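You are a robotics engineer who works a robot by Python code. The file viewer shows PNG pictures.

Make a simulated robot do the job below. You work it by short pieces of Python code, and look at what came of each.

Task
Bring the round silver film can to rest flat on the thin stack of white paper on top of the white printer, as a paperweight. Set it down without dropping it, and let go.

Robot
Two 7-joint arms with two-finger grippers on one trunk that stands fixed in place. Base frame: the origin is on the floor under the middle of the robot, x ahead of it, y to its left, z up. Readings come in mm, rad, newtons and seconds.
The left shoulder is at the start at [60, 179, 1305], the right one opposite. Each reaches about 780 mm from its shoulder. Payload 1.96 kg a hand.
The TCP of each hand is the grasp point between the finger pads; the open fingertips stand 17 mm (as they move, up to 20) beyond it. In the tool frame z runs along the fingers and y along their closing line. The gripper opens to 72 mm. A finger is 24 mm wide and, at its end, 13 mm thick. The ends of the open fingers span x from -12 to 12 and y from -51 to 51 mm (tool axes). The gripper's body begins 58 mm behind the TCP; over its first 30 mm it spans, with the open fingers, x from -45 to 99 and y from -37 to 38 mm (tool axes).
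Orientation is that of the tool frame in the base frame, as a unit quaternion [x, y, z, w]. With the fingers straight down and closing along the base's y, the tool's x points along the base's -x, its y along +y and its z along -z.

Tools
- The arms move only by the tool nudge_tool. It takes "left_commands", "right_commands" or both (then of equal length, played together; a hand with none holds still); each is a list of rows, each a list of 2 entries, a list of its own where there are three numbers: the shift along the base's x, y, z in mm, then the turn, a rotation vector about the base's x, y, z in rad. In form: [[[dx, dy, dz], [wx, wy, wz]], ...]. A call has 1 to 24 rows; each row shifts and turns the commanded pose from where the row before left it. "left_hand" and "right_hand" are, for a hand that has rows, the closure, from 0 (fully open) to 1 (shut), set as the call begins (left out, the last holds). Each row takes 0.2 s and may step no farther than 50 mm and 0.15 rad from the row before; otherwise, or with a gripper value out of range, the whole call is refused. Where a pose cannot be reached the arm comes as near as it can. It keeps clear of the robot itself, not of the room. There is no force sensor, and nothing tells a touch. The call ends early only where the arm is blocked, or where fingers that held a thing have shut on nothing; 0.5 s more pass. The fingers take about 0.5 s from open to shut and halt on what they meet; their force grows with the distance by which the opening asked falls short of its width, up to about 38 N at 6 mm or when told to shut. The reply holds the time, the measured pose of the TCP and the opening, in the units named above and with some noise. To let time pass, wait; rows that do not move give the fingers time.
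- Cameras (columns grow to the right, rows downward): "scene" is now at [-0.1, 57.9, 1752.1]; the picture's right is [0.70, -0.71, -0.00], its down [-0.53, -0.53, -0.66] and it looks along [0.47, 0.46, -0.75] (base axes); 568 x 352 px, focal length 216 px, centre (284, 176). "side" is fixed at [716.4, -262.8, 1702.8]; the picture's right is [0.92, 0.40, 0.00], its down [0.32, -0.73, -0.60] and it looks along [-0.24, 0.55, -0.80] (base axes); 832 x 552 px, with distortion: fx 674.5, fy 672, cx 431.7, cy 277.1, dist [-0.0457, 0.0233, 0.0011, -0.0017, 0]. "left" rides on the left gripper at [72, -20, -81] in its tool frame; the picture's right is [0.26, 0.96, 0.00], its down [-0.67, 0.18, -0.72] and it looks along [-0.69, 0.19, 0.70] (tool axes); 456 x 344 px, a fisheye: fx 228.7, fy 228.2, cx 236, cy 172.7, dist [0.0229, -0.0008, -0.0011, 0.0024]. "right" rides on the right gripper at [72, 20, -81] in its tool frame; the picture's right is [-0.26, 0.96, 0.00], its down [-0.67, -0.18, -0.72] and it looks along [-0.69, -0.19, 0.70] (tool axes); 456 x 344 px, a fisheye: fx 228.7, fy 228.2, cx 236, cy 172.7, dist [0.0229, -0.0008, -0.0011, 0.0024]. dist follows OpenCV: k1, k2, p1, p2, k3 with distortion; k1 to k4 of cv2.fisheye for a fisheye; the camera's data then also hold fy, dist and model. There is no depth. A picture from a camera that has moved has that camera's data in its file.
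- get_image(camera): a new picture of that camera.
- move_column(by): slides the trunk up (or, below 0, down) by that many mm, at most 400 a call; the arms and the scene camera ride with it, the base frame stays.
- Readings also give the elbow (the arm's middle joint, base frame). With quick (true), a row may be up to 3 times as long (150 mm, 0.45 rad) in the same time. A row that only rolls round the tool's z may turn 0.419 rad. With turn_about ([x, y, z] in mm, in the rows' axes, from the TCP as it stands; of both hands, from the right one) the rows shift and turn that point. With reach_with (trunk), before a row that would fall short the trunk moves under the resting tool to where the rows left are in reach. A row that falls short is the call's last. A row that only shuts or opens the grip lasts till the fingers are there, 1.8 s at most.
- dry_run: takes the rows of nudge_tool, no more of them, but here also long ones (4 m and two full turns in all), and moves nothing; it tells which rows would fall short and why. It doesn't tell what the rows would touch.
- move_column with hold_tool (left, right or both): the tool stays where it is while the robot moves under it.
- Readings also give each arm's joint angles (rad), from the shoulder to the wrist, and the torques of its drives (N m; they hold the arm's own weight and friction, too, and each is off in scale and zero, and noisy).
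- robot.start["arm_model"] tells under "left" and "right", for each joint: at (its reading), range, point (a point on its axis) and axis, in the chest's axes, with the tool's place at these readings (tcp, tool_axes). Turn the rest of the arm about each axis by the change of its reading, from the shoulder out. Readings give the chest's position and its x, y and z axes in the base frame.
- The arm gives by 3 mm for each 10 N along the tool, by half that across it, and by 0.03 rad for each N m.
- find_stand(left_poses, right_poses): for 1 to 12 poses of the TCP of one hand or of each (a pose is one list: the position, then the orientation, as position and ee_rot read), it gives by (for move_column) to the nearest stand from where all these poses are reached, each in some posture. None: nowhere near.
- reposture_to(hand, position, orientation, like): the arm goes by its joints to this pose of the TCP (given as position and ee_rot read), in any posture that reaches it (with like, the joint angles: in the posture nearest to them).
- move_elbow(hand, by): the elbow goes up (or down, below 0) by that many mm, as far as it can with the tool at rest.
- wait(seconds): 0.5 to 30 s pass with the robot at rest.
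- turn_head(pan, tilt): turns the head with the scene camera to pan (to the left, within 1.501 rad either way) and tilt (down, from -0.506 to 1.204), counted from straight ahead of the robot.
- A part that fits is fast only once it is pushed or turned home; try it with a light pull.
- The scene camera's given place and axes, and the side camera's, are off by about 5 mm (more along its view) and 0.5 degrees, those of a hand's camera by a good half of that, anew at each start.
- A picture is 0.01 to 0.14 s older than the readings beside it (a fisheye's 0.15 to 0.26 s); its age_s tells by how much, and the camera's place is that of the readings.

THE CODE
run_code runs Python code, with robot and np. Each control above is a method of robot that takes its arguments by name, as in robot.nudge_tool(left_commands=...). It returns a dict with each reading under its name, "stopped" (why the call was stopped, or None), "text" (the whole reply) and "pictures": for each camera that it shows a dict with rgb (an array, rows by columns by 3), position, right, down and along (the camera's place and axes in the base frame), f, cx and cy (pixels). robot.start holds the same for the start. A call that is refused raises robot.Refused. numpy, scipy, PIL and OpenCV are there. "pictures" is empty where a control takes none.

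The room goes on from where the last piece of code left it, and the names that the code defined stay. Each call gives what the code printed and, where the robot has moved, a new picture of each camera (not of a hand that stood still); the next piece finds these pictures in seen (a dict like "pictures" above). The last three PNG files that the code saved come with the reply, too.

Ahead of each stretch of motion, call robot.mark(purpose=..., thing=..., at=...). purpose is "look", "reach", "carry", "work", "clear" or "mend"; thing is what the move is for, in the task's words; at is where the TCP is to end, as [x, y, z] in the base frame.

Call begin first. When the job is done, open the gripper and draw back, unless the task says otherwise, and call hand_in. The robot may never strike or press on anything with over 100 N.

Request:
begin()

```text
The code runs in /workdir/runs/start0.
time: 0.0
left_position: [363.7, 290.5, 1180.4]
left_ee_rot: [0.0, 1.0, 0.0, -0.001]
left_grip_width: 72.3
left_joint angles: [0.291, 0.152, -0.063, 2.203, 0.014, 0.785, -0.363]
left_joint torques: [0.24, -8.24, -0.87, -4.76, -0.14, 0.08, 0.01]
left_elbow: [132.5, 200.9, 1563.3]
right_position: [401.0, -28.8, 1216.3]
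right_ee_rot: [0.0, 1.0, 0.0, -0.001]
right_grip_width: 72.0
right_joint angles: [-0.599, 0.239, -0.204, 1.958, 0.059, 0.951, 0.367]
right_joint torques: [0.2, -10.63, -0.08, -6.47, 0.07, -0.01, -0.24]
right_elbow: [145.0, -131.6, 1558.2]
trunk travel left (down, up): [-850.0, 140.0]
chest position: [1.1, 1.8, 1304.0]
chest axes: [[1.0, 0.0, -0.0013], [0.0, 1.0, -0.0007], [0.0013, 0.0007, 1.0]]
head pan, tilt: [0.778, 0.846]
at 0 s; pictures: scene, right, left, side
```

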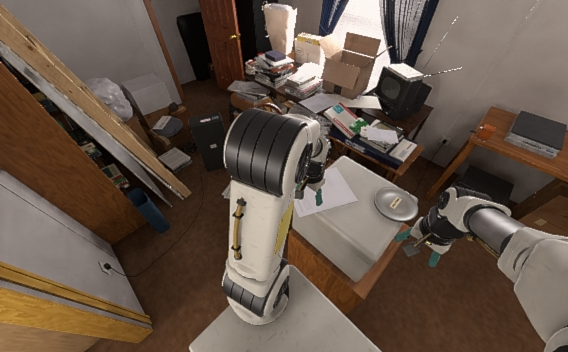

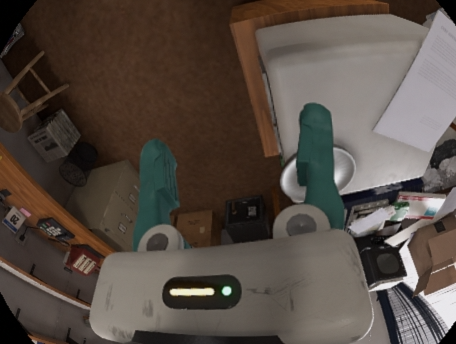

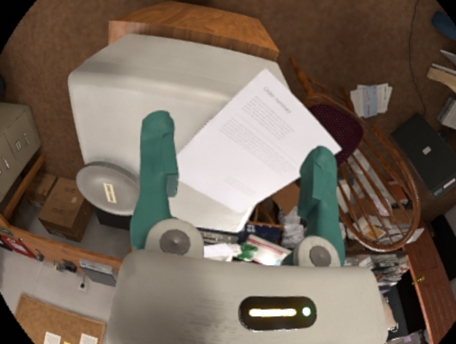

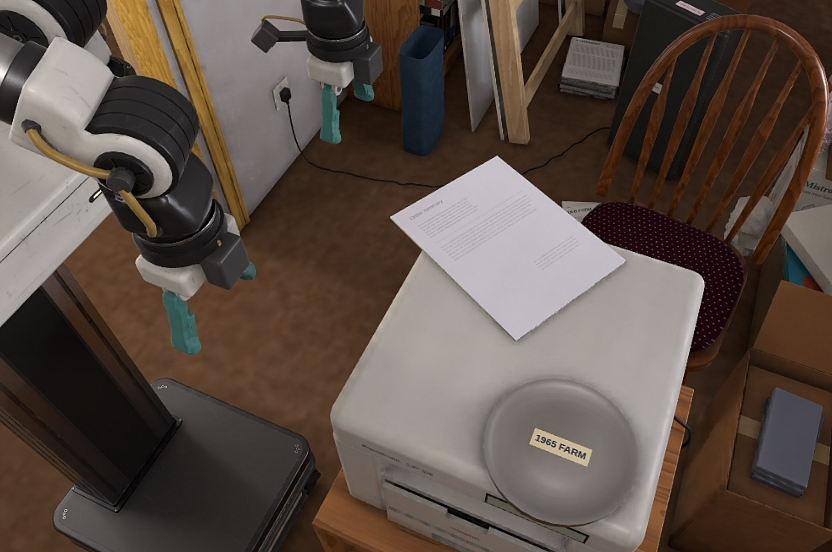

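```python
from PIL import Image
import cv2
S=robot.start
print(S.keys())
for k,p in S['pictures'].items():
    print(k,{a:b for a,b in p.items() if a!='rgb'},p['rgb'].shape)
print(S['arm_model'])
def save(img,name,box=None,sc=3):
    im=Image.fromarray(img)
    if box: im=im.crop(box)
    im=im.resize((int(im.width*sc),int(im.height*sc)),Image.BICUBIC)
    im.save(name)
P=S['pictures']
save(P['side']['rgb'],'a.png',(300,130,760,552),3)
save(P['scene']['rgb'],'b.png',(270,130,450,320),6)
save(P['right']['rgb'],'c.png',(210,0,456,240),5)
```

```text
dict_keys(['stopped', 'text', 'time', 'left_position', 'left_ee_rot', 'left_grip_width', 'left_joint angles', 'left_joint torques', 'left_elbow', 'right_position', 'right_ee_rot', 'right_grip_width', 'right_joint angles', 'right_joint torques', 'right_elbow', 'trunk travel left (down, up)', 'chest position', 'chest axes', 'head pan, tilt', 'pictures', 'arm_model'])
scene {'position': array([-1.0000e-01,  5.7900e+01,  1.7521e+03]), 'right': array([ 7.016e-01, -7.126e-01, -4.000e-04]), 'down': array([-0.5342, -0.5255, -0.6622]), 'along': array([ 0.4716,  0.4648, -0.7494]), 'f': 216.3, 'cx': 284.0, 'cy': 176.0, 'age_s': 0.095} (352, 568, 3)
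right {'position': array([ 328.4,   -9.1, 1298.3]), 'right': array([2.62e-01, 9.65e-01, 6.00e-04]), 'down': array([ 0.6742, -0.1835,  0.7154]), 'along': array([ 0.6905, -0.1871, -0.6986]), 'f': 228.7, 'cx': 236.0, 'cy': 172.7, 'fy': 228.2, 'dist': array([ 0.0229, -0.0008, -0.0011,  0.0024]), 'model': 'fisheye', 'age_s': 0.166} (344, 456, 3)
left {'position': array([ 291.3,  269.5, 1261. ]), 'right': array([-0.2623,  0.9649, -0.0011]), 'down': array([0.6749, 0.1843, 0.7145]), 'along': array([ 0.6897,  0.1867, -0.6996]), 'f': 228.7, 'cx': 236.0, 'cy': 172.7, 'fy': 228.2, 'dist': array([ 0.0229, -0.0008, -0.0011,  0.0024]), 'model': 'fisheye', 'age_s': 0.171} (344, 456, 3)
side {'position': array([ 716.4, -262.8, 1702.8]), 'right': array([0.918 , 0.3966, 0.    ]), 'down': array([ 0.3171, -0.7339, -0.6006]), 'along': array([-0.2382,  0.5514, -0.7995]), 'f': 674.5, 'cx': 431.7, 'cy': 277.1, 'fy': 672.0, 'dist': array([-0.0457,  0.0233,  0.0011, -0.0017,  0.    ]), 'model': 'radial', 'age_s': 0.08} (552, 832, 3)
{'left': {'at': [0.2906, 0.15237, -0.0637, 2.20295, 0.01379, 0.78627, -0.3632], 'range': [[-2.25147, 2.25147], [-0.31416, 2.70526], [-2.56563, 2.56563], [0.03491, 2.56563], [-2.86234, 2.86234], [-2.00713, 0.95993], [-3.00197, 3.00197]], 'point': [[58.4, 177.7, -99.4], [58.3, 177.6, 0.6], [69.9, 181.1, 80.7], [129.2, 201.1, 262.3], [218.5, 234.5, 216.1], [359.6, 288.2, 66.0], [359.7, 288.2, -4.0]], 'axis': [[-0.0013, -0.0007, 1.0], [-0.2865, 0.9581, 0.0003], [-0.1442, -0.0428, -0.9886], [-0.3462, 0.9381, 0.0099], [-0.6627, -0.252, 0.7052], [-0.3554, 0.9347, 0.0001], [-0.0017, -0.0007, 1.0]], 'slides': [False, False, False, False, False, False, False], 'tcp': [359.9, 288.3, -122.0], 'tool_axes': [[-1.0, -0.0001, -0.0017], [-0.0001, 1.0, 0.0007], [0.0017, 0.0007, -1.0]]},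 'right': {'at': [-0.599, 0.23841, -0.20403, 1.95756, 0.05917, 0.95103, 0.36634], 'range': [[-2.25147, 2.25147], [-0.31416, 2.70526], [-2.56563, 2.56563], [0.03491, 2.56563], [-2.86234, 2.86234], [-2.00713, 0.95993], [-3.00197, 3.00197]], 'point': [[58.4, -179.4, -99.7], [58.3, -179.5, 0.3], [73.9, -168.7, 79.1], [141.7, -131.0, 254.8], [235.8, -92.6, 224.9], [397.8, -30.5, 101.5], [397.9, -30.4, 31.5]], 'axis': [[0.0013, 0.0007, -1.0], [-0.5639, 0.8259, -0.0002], [0.1937, 0.1324, 0.9721], [-0.3895, 0.9198, -0.0477], [0.7609, 0.2921, -0.5794], [-0.3581, 0.9337, 0.0005], [0.0014, 0.0011, -1.0]], 'slides': [False, False, False, False, False, False, False], 'tcp': [398.1, -30.2, -86.5], 'tool_axes': [[-1.0, 0.0001, -0.0014], [0.0001, 1.0, 0.0011], [0.0014, 0.0011, -1.0]]}}
at 0 s; pictures: a.png, b.png, c.png
```

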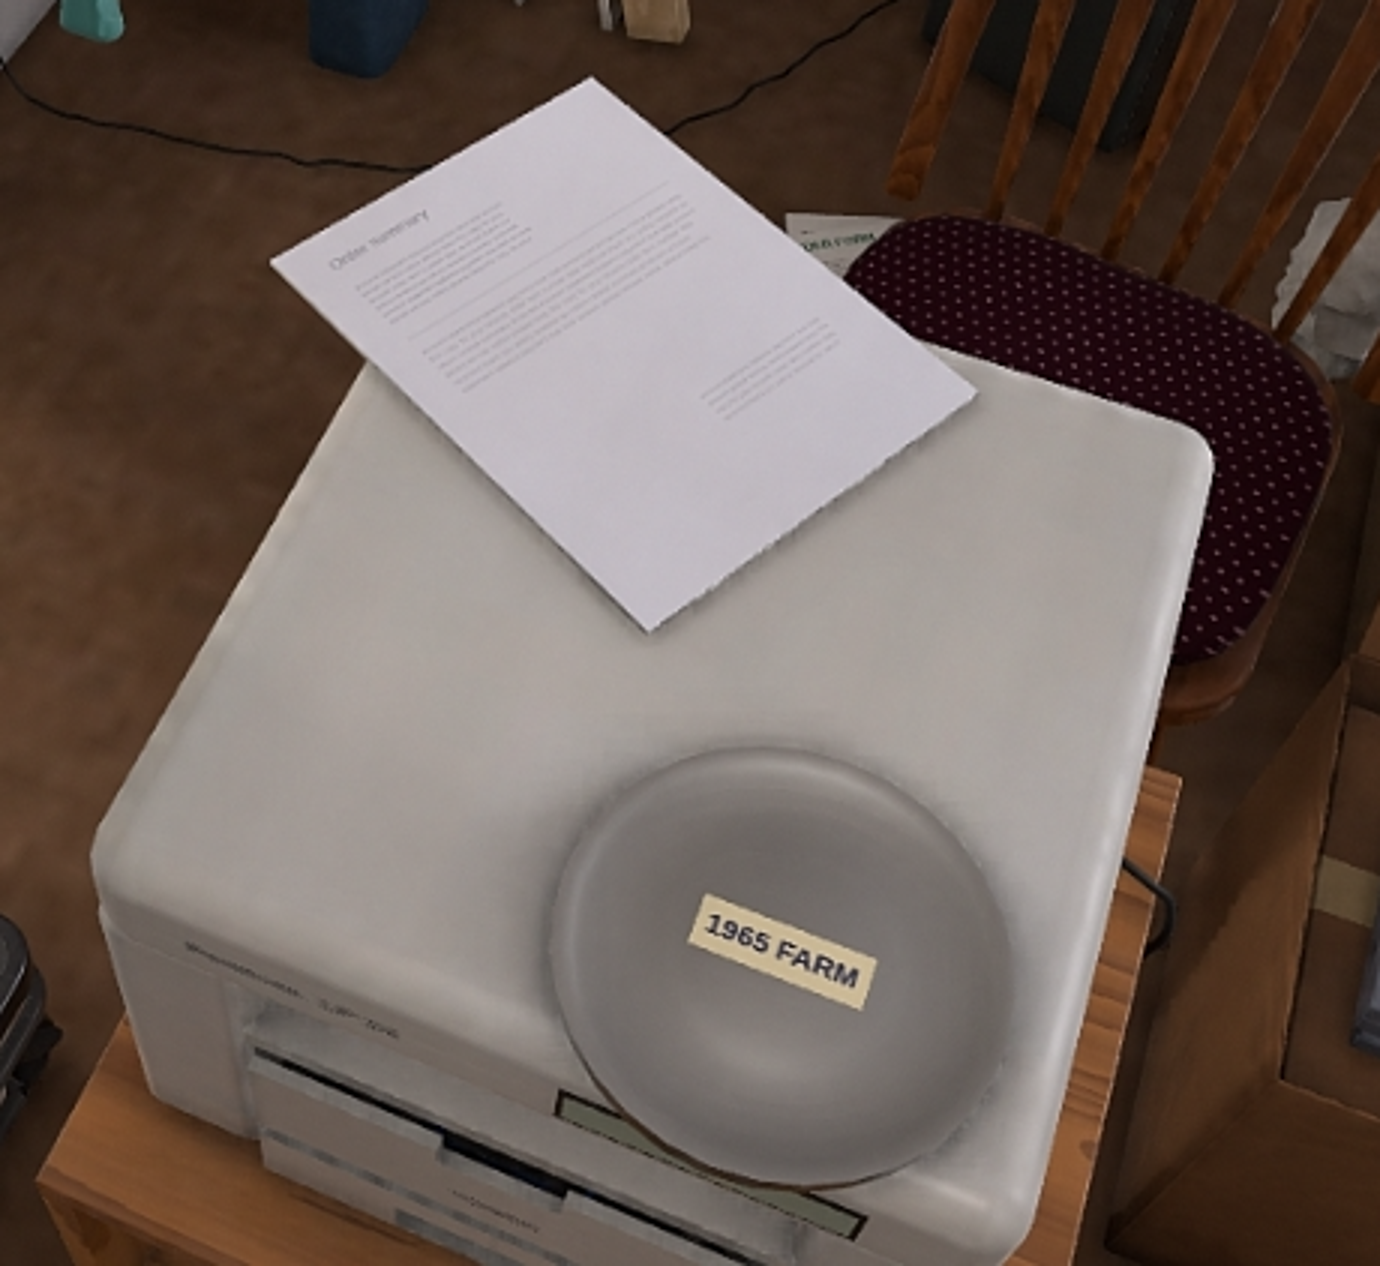

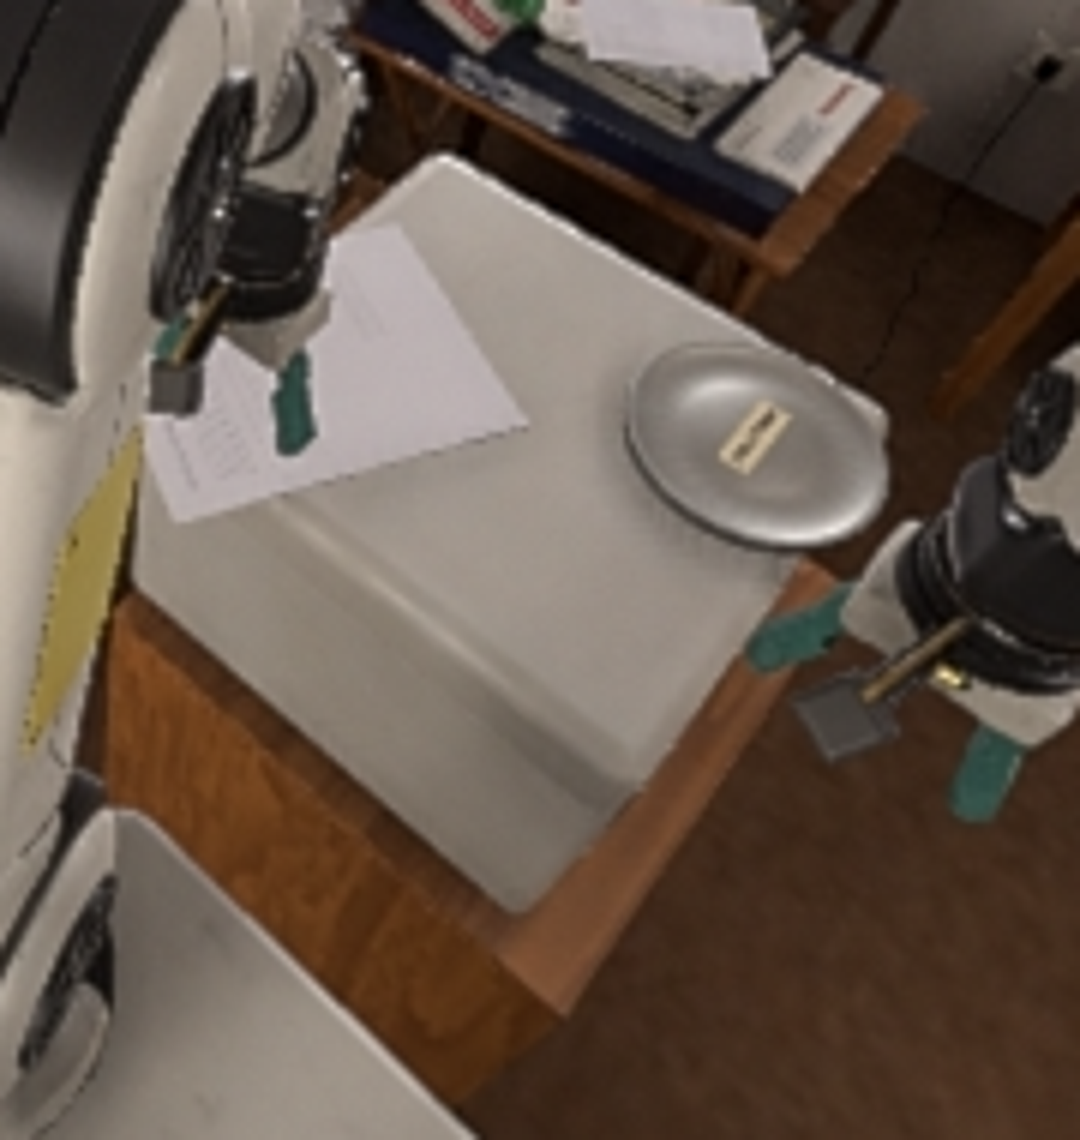

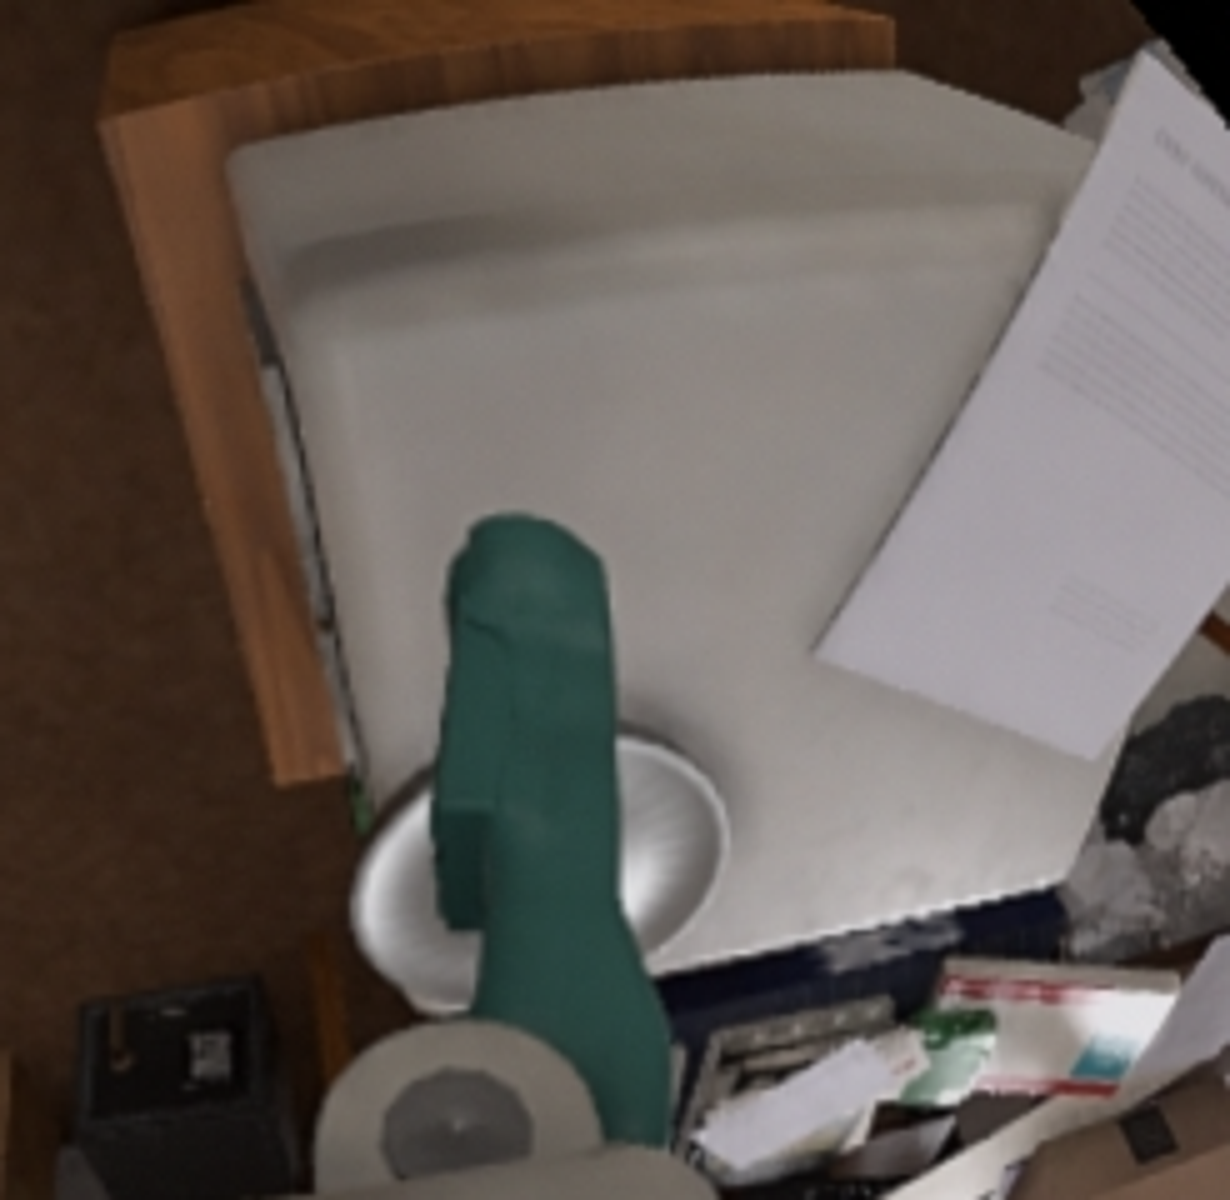

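```python
def ray(p,uv):
    uv=np.array(uv,float).reshape(-1,1,2)
    K=np.array([[p['f'],0,p['cx']],[0,p.get('fy',p['f']),p['cy']],[0,0,1]])
    m=p.get('model')
    if m=='fisheye':
        xd=(uv[:,0,0]-p['cx'])/p['f']; yd=(uv[:,0,1]-p['cy'])/p['fy']
        td=np.hypot(xd,yd); t=td.copy(); k=p['dist']
        for i in range(30):
            t=td/(1+k[0]*t**2+k[1]*t**4+k[2]*t**6+k[3]*t**8)
        d=np.stack([np.sin(t)*xd/td,np.sin(t)*yd/td,np.cos(t)],1)
    else:
        n=cv2.undistortPoints(uv,K,np.array(p.get('dist',np.zeros(5)))).reshape(-1,2)
        d=np.c_[n,np.ones(len(n))]
    R=np.array([p['right'],p['down'],p['along']])
    d=d@R
    d/=np.linalg.norm(d,axis=1)[:,None]
    return d if len(d)>1 else d[0]
def proj(p,X):
    X=np.array(X,float).reshape(-1,3)
    R=np.array([p['right'],p['down'],p['along']])
    c=(X-p['position'])@R.T
    m=p.get('model'); fy=p.get('fy',p['f'])
    if m=='fisheye':
        r=np.hypot(c[:,0],c[:,1]); t=np.arctan2(r,c[:,2]); k=p['dist']
        td=t*(1+k[0]*t**2+k[1]*t**4+k[2]*t**6+k[3]*t**8)
        o=np.c_[p['cx']+p['f']*td*c[:,0]/r,p['cy']+fy*td*c[:,1]/r]
    else:
        K=np.array([[p['f'],0,p['cx']],[0,fy,p['cy']],[0,0,1]])
        o=cv2.projectPoints(c,np.zeros(3),np.zeros(3),K,np.array(p.get('dist',np.zeros(5))))[0].reshape(-1,2)
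    return o if len(o)>1 else o[0]
def tri(obs):
    A=np.zeros((3,3));b=np.zeros(3)
    for p,uv in obs:
        d=ray(p,uv);M=np.eye(3)-np.outer(d,d);A+=M;b+=M@p['position']
    X=np.linalg.solve(A,b)
    return X.round(1),[ (proj(p,X)-uv).round(1) for p,uv in obs]
def onz(p,uv,z):
    d=np.atleast_2d(ray(p,uv)); X=p['position']+d*((z-p['position'][2])/d[:,2])[:,None]
    return X if len(X)>1 else X[0]
sd=lambda x,y:(300+(x+.5)/3-.5,130+(y+.5)/3-.5)
scn=lambda x,y:(270+(x+.5)/6-.5,130+(y+.5)/6-.5)
rt=lambda x,y:(210+(x+.5)/5-.5,(y+.5)/5-.5)
print('paper near',tri([(P['side'],sd(649,631)),(P['scene'],scn(530,425)),(P['right'],rt(815,657))]))
print('paper right',tri([(P['side'],sd(978,394)),(P['scene'],scn(397,222)),(P['right'],rt(1097,760))]))
print('paper left',tri([(P['side'],sd(271,261)),(P['scene'],scn(176,523)),(P['right'],rt(1146,50))]))
print('label',tri([(P['side'],sd(783,951)),(P['scene'],scn(756,437))]))
save(P['left']['rgb'],'a.png',(60,0,360,260),4)
save(P['side']['rgb'],'b.png',(460,360,680,552),6)
```

```text
paper near (array([635.7, 210.9, 942.4]), [array([2. , 0.1]), array([0.7, 1.3]), array([2.5, 0.1])])
paper right (array([739.3, 406.4, 940.4]), [array([ 3.5, -1.7]), array([0.6, 1.6]), array([ 1.6, -0. ])])
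paper left (array([386.8, 347.6, 936.4]), [array([2. , 0.2]), array([0.3, 1.5]), array([2.6, 0.5])])
label (array([732.3,  86.6, 957.6]), [array([ 2. , -2.2]), array([0.3, 0.7])])
at 0 s; pictures: a.png, b.png
```

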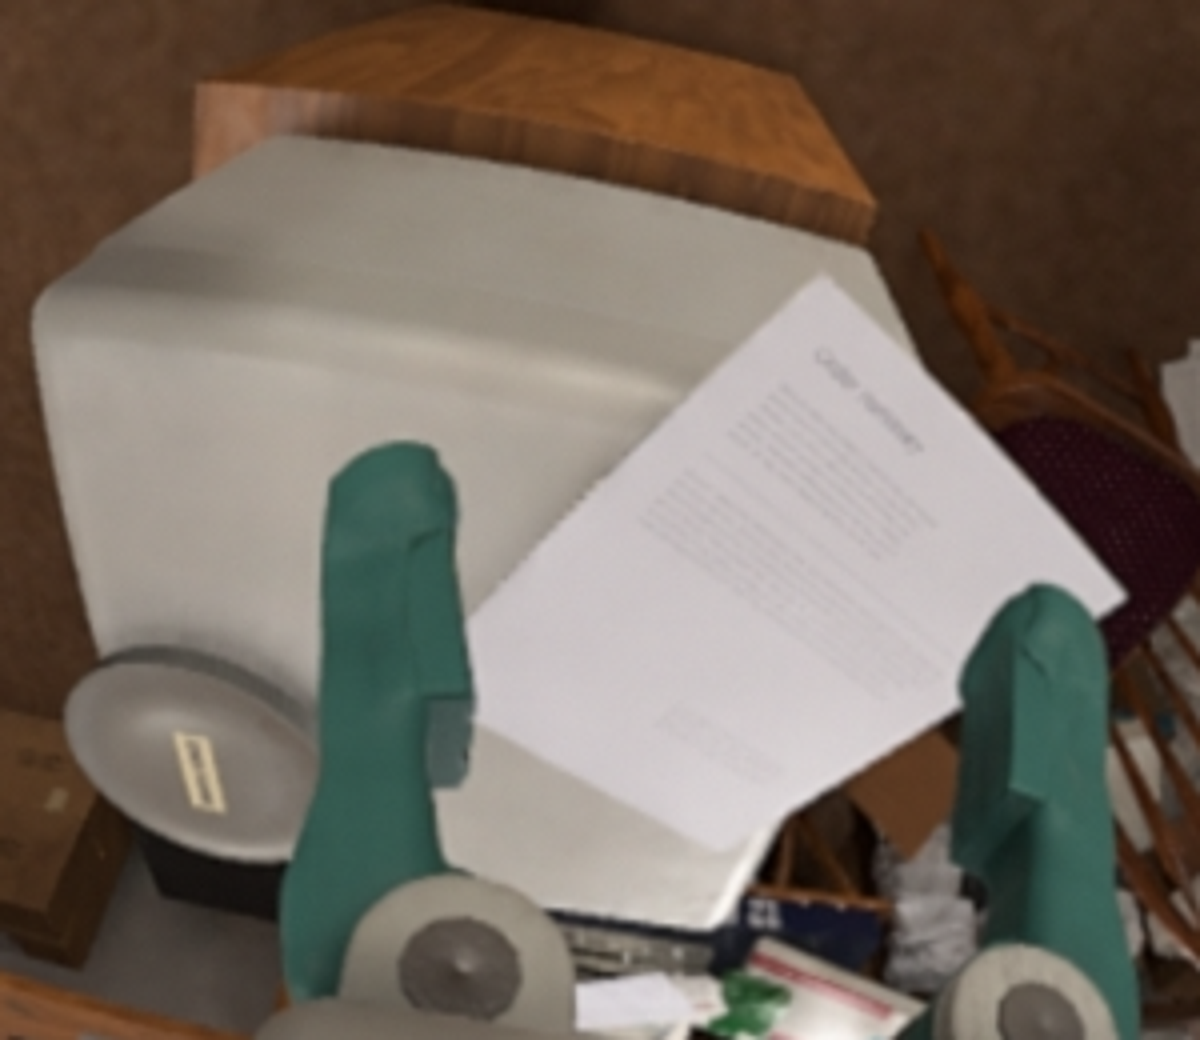

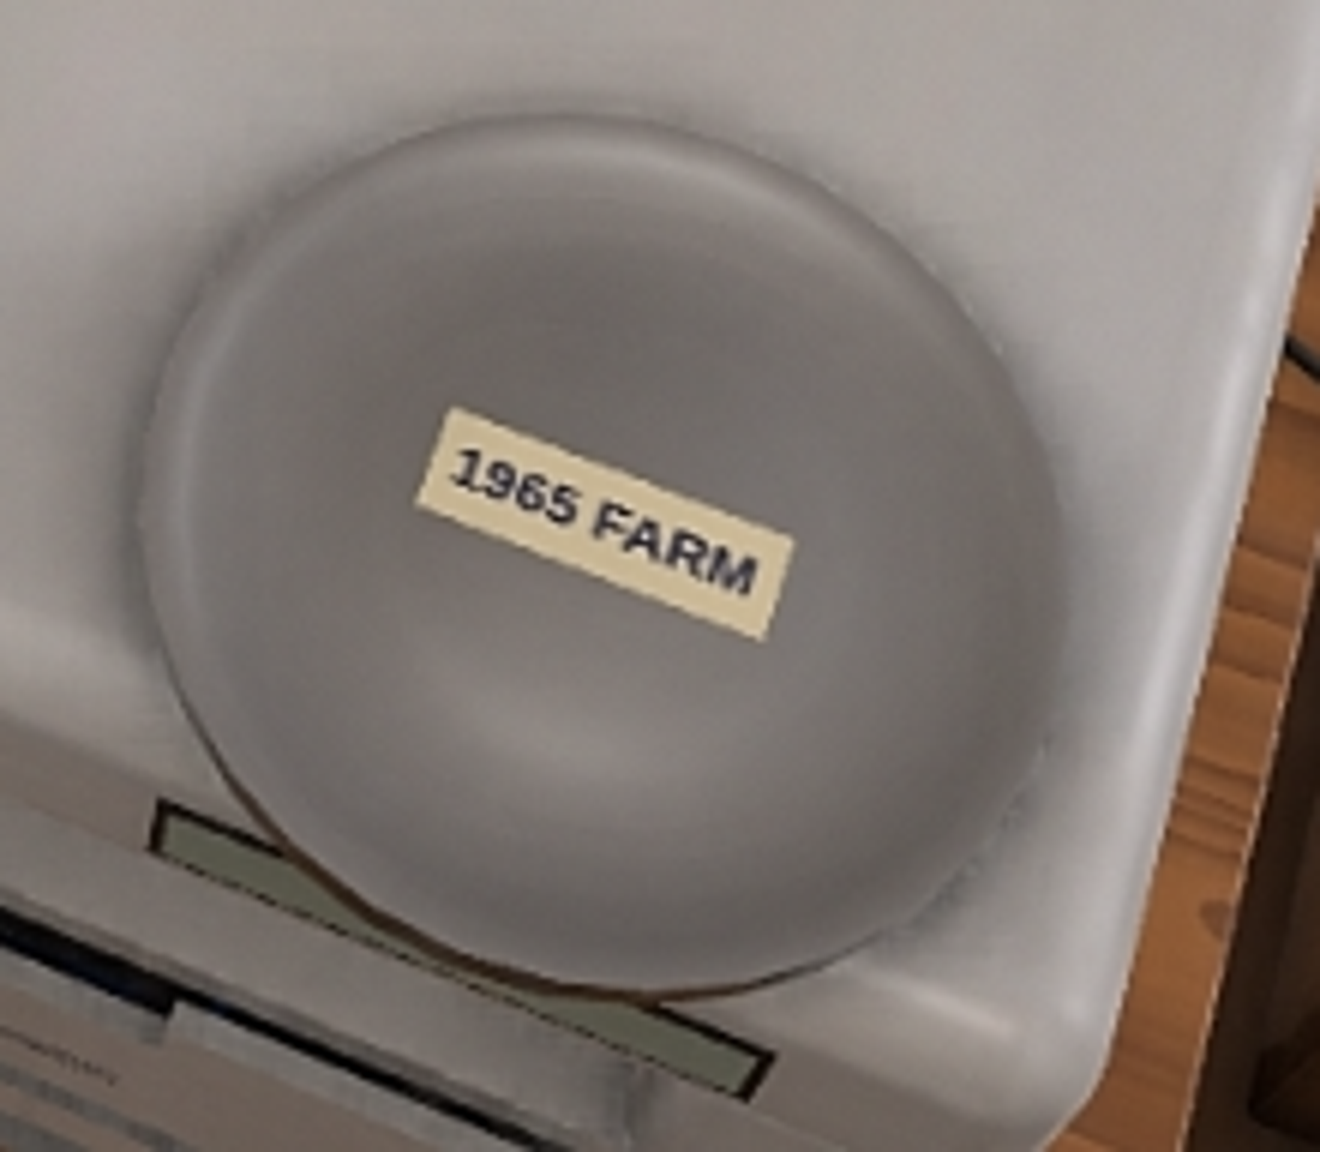

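```python
from scipy.optimize import least_squares
from scipy.spatial.transform import Rotation as Rot
lf=lambda x,y:(60+(x+.5)/4-.5,(y+.5)/4-.5)
sd2=lambda x,y:(460+(x+.5)/6-.5,360+(y+.5)/6-.5)
obs={
'pn':{'side':sd(649,630),'scene':scn(530,424),'right':rt(816,657)},
'pr':{'side':sd(978,393),'scene':scn(397,222),'right':rt(1097,760),'left':lf(724,853)},
'pl':{'side':sd(271,260),'scene':scn(176,523),'right':rt(1146,50),'left':lf(825,274)},
'pf':{'side':sd(592,76),'left':lf(1129,598)},
'l1':{'side':sd2(452,405),'scene':scn(719,457),'left':lf(207,736)},
'l2':{'side':sd2(795,539),'scene':scn(767,400),'left':lf(226,812)},
'l3':{'side':sd2(764,642),'scene':scn(794,416),'left':lf(192,809)},
'l4':{'side':sd2(414,503),'scene':scn(746,476),'left':lf(172,731)},
't1':{'side':sd(37,1179),'scene':scn(565,1016),'right':rt(98,124),'left':lf(197,83)},
't2':{'right':rt(893,17),'left':lf(877,203)},
't3':{'right':rt(275,786),'scene':scn(838,577)},
}
def adj(p,v):
    q=dict(p);R=Rot.from_rotvec(v[3:6])
    q['position']=p['position']+v[:3]
    for a in('right','down','along'):q[a]=R.apply(p[a])
    return q
def bundle(P,obs,sig):
    cams=list(sig);names=list(obs)
    X0=np.array([tri([(P[c],uv) for c,uv in obs[n].items()])[0] for n in names])
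    def f(x):
        r=[];C={c:adj(P[c],x[6*i:6*i+6]) for i,c in enumerate(cams)}
        for i,c in enumerate(cams):
            r+=list(x[6*i:6*i+3]/sig[c][0])+list(x[6*i+3:6*i+6]/sig[c][1])
        X=x[6*len(cams):].reshape(-1,3)
        for n,Xn in zip(names,X):
            for c,uv in obs[n].items(): r+=list((proj(C[c],Xn)-uv)/0.4)
        return np.array(r)
    s=least_squares(f,np.r_[np.zeros(6*len(cams)),X0.ravel()],loss='soft_l1',x_scale='jac')
    x=s.x;C={c:adj(P[c],x[6*i:6*i+6]) for i,c in enumerate(cams)}
    X=dict(zip(names,x[6*len(cams):].reshape(-1,3)))
    for i,c in enumerate(cams):print(c,x[6*i:6*i+3].round(1),np.degrees(x[6*i+3:6*i+6]).round(2))
    for n in names: print(n,X[n].round(1),{c:(proj(C[c],X[n])-uv).round(1).tolist() for c,uv in obs[n].items()})
    return C,X
sig={'side':(4,.006),'scene':(4,.006),'left':(2,.004),'right':(2,.004)}
C,X=bundle(P,obs,sig)
for a,b in(('pn','pr'),('pn','pl'),('pl','pf'),('pf','pr'),('l1','l2'),('l2','l3')):print(a,b,np.linalg.norm(X[a]-X[b]))
def ortho(p,z,x0,x1,y0,y1,s=2,grid=50):
    xs=np.arange(x0,x1,1/s);ys=np.arange(y1,y0,-1/s)
    G=np.stack(np.meshgrid(xs,ys),-1).reshape(-1,2)
    uv=proj(p,np.c_[G,np.full(len(G),z)]).reshape(len(ys),len(xs),2).astype(np.float32)
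    im=cv2.remap(p['rgb'],uv[...,0],uv[...,1],cv2.INTER_CUBIC)
    ov=im.copy()
    for x in range(int(np.ceil(x0/grid)*grid),x1,grid):
        cv2.line(ov,(int((x-x0)*s),0),(int((x-x0)*s),len(ys)),(0,255,255),1);cv2.putText(ov,str(x),(int((x-x0)*s)+2,12),0,.45,(255,255,0));cv2.putText(im,str(x),(int((x-x0)*s)+2,12),0,.45,(255,255,0))
    for y in range(int(np.ceil(y0/grid)*grid),y1,grid):
        cv2.line(ov,(0,int((y1-y)*s)),(len(xs),int((y1-y)*s)),(0,255,255),1);cv2.putText(ov,str(y),(2,int((y1-y)*s)-2),0,.45,(255,255,0));cv2.putText(im,str(y),(2,int((y1-y)*s)-2),0,.45,(255,255,0))
    return cv2.addWeighted(im,.7,ov,.3,0)
Image.fromarray(ortho(C['side'],X['pn'][2]-2,350,900,-50,580)).save('a.png')
Image.fromarray(ortho(C['left'],X['pn'][2]-2,350,900,-50,580)).save('b.png')
Image.fromarray(ortho(C['right'],X['pn'][2]-2,350,900,-50,580)).save('c.png')
```

```text
side [-0.4 -3.7  4.9] [-0.05 -0.14  0.19]
scene [ 0.5  1.2 -6.8] [-0.68 -0.08 -0.02]
left [-1.9 -0.4 -0.4] [ 0.03  0.04 -0.19]
right [1.8 0.9 0.5] [0.3  0.26 0.09]
pn [632.8 207.1 944.8] {'side': [-0.0, 0.0], 'scene': [-0.2, 0.1], 'right': [0.0, 0.1]}
pr [734.5 399.6 943.3] {'side': [0.1, -0.4], 'scene': [0.0, 0.3], 'right': [-0.3, -0.1], 'left': [-0.2, -0.1]}
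pl [385.1 338.3 944.4] {'side': [0.1, 0.1], 'scene': [0.1, -0.1], 'right': [0.2, 0.1], 'left': [-0.0, -0.3]}
pf [486.7 531.5 944. ] {'side': [-0.0, 0.1], 'left': [0.1, 0.1]}
l1 [695.5  92.3 957.3] {'side': [-0.2, 0.2], 'scene': [-0.1, -0.0], 'left': [0.3, 0.7]}
l2 [766.4  92.4 957.3] {'side': [0.0, 0.0], 'scene': [-0.7, 0.0], 'left': [-0.1, 0.1]}
l3 [766.6  69.1 959.2] {'side': [0.2, -0.1], 'scene': [-0.0, 0.1], 'left': [-0.4, -0.4]}
l4 [695.3  69.9 957.3] {'side': [-0.1, 0.0], 'scene': [0.3, -0.1], 'left': [0.2, 0.0]}
t1 [420.6 -48.5 644. ] {'side': [-0.1, 0.0], 'scene': [0.0, -0.2], 'right': [-0.0, 0.2], 'left': [0.1, -0.1]}
t2 [416.6 420.8 646.4] {'right': [-0.0, -0.2], 'left': [-0.0, 0.2]}
t3 [1159.2  -65.7  370.3] {'right': [0.2, -0.3], 'scene': [0.6, -0.0]}
pn pr 217.68421362485375
pn pl 280.28600452636397
pl pf 218.30480033366214
pf pr 280.7304774062565
l1 l2 70.90772843230557
l2 l3 23.33631489153478
at 0 s; pictures: a.png, b.png, c.png
```

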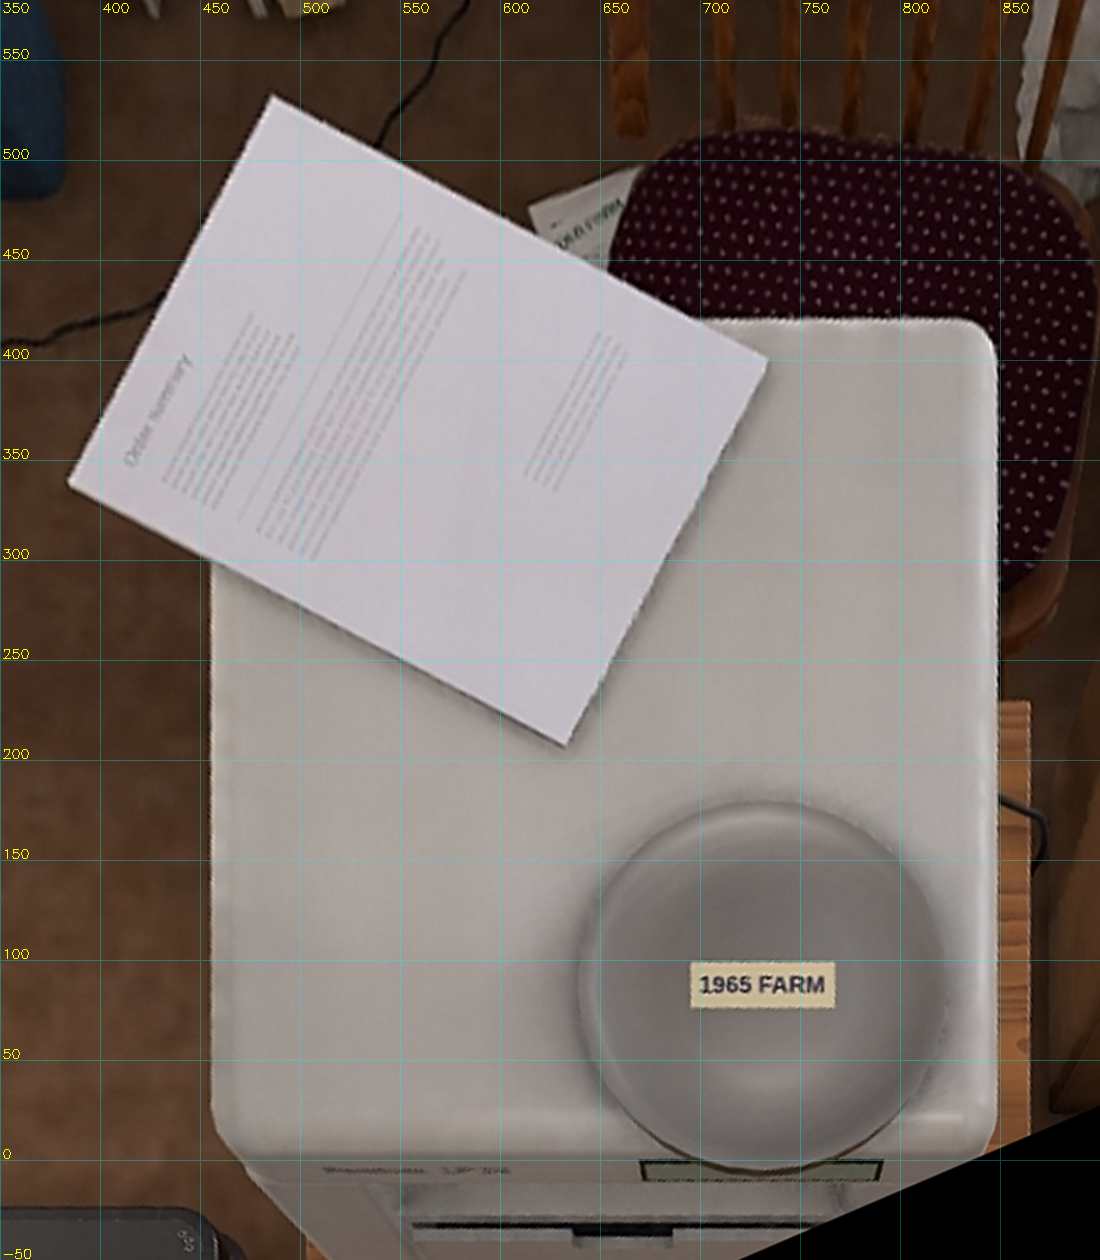

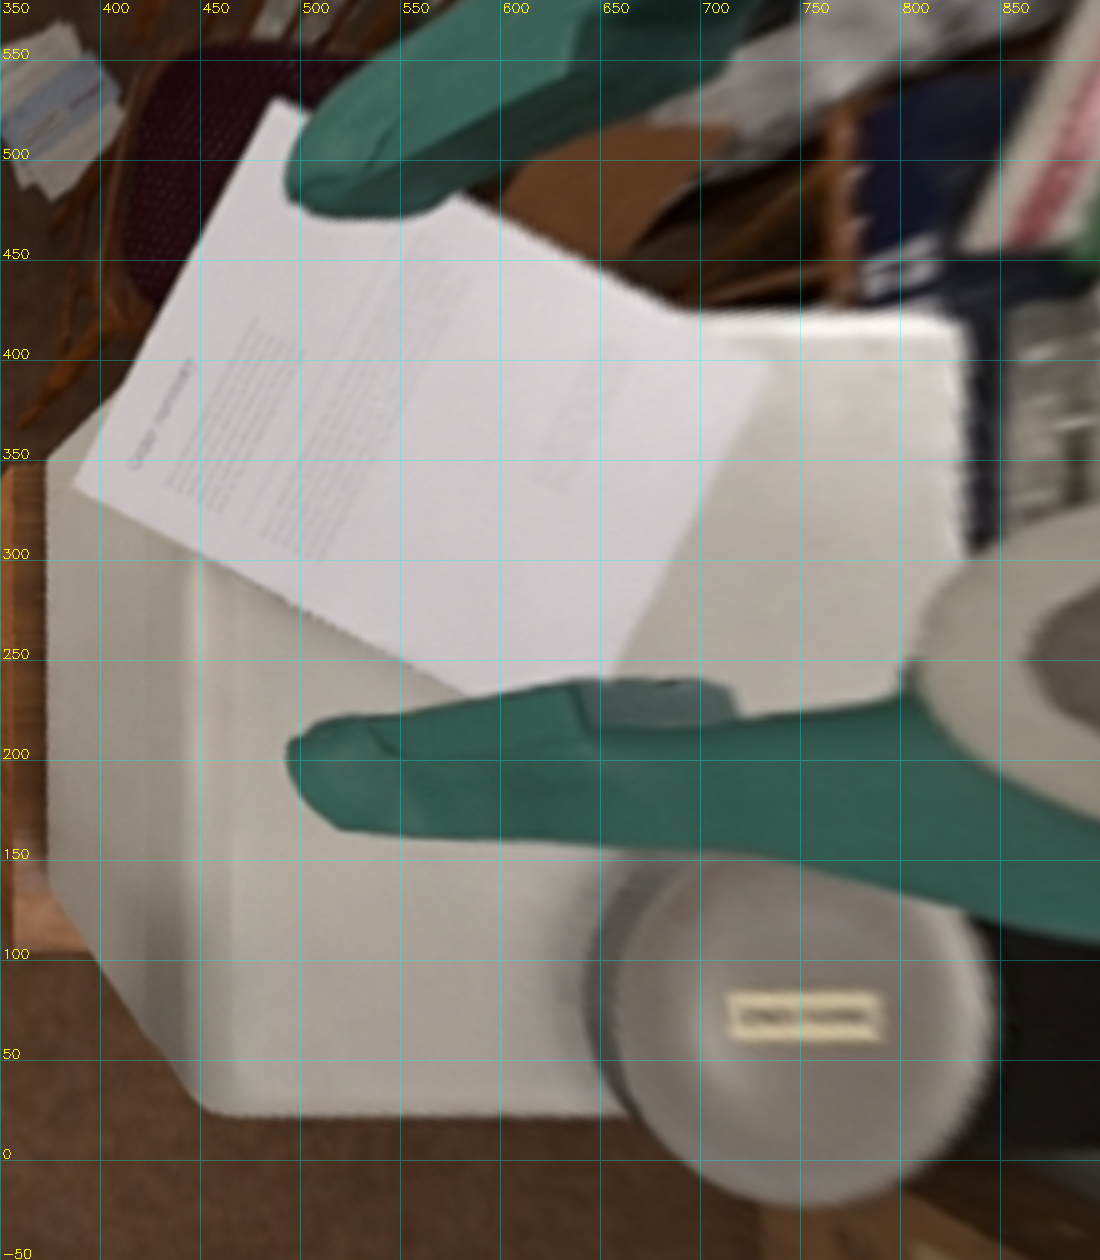

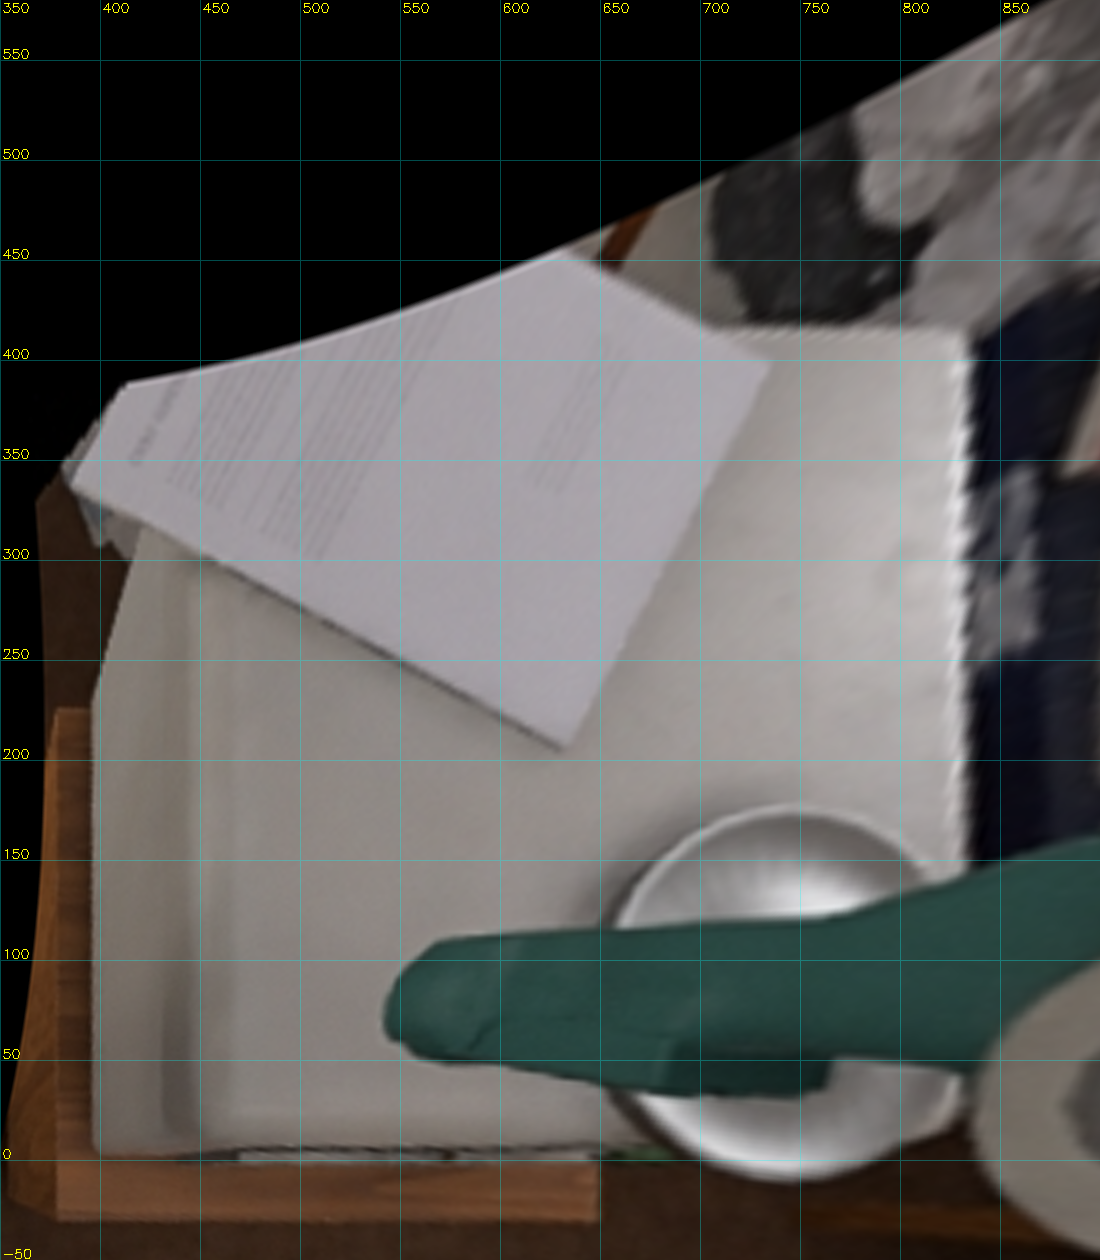

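```python
def avg(cam,n=6):
    L=[robot.get_image(camera=cam)['pictures'][cam] for i in range(n)]
    p=dict(L[-1]);p['rgb']=np.mean([l['rgb'] for l in L],0).round().astype(np.uint8)
    for a in('position','right','down','along'):p[a]=np.mean([l[a] for l in L],0)
    return p
A0={c:avg(c) for c in('side','left','right','scene')}
def gam(im,g=.7): return (255*(im/255.)**g).astype(np.uint8)
save(gam(A0['left']['rgb']),'a.png',(110,90,370,290),5)
save(gam(A0['right']['rgb']),'b.png',(110,80,370,280),5)
a=Image.fromarray(gam(A0['side']['rgb'])).crop((120,220,280,370)).resize((960,900),Image.BICUBIC)
b=Image.fromarray(gam(A0['side']['rgb'])).crop((290,10,400,160)).resize((660,900),Image.BICUBIC)
im=Image.new('RGB',(1620,900));im.paste(a,(0,0));im.paste(b,(960,0));im.save('c.png')
for c in A0: print(c,A0[c]['position'],A0[c]['along'])
```

```text
side [ 716.4 -262.8 1702.8] [-0.2382  0.5514 -0.7995]
left [ 291.3  269.5 1261. ] [ 0.6897  0.1867 -0.6996]
right [ 328.4   -9.1 1298.3] [ 0.6905 -0.1871 -0.6986]
scene [-1.0000e-01  5.7900e+01  1.7521e+03] [ 0.4716  0.4648 -0.7494]
at 0 s; pictures: a.png, b.png, c.png
```

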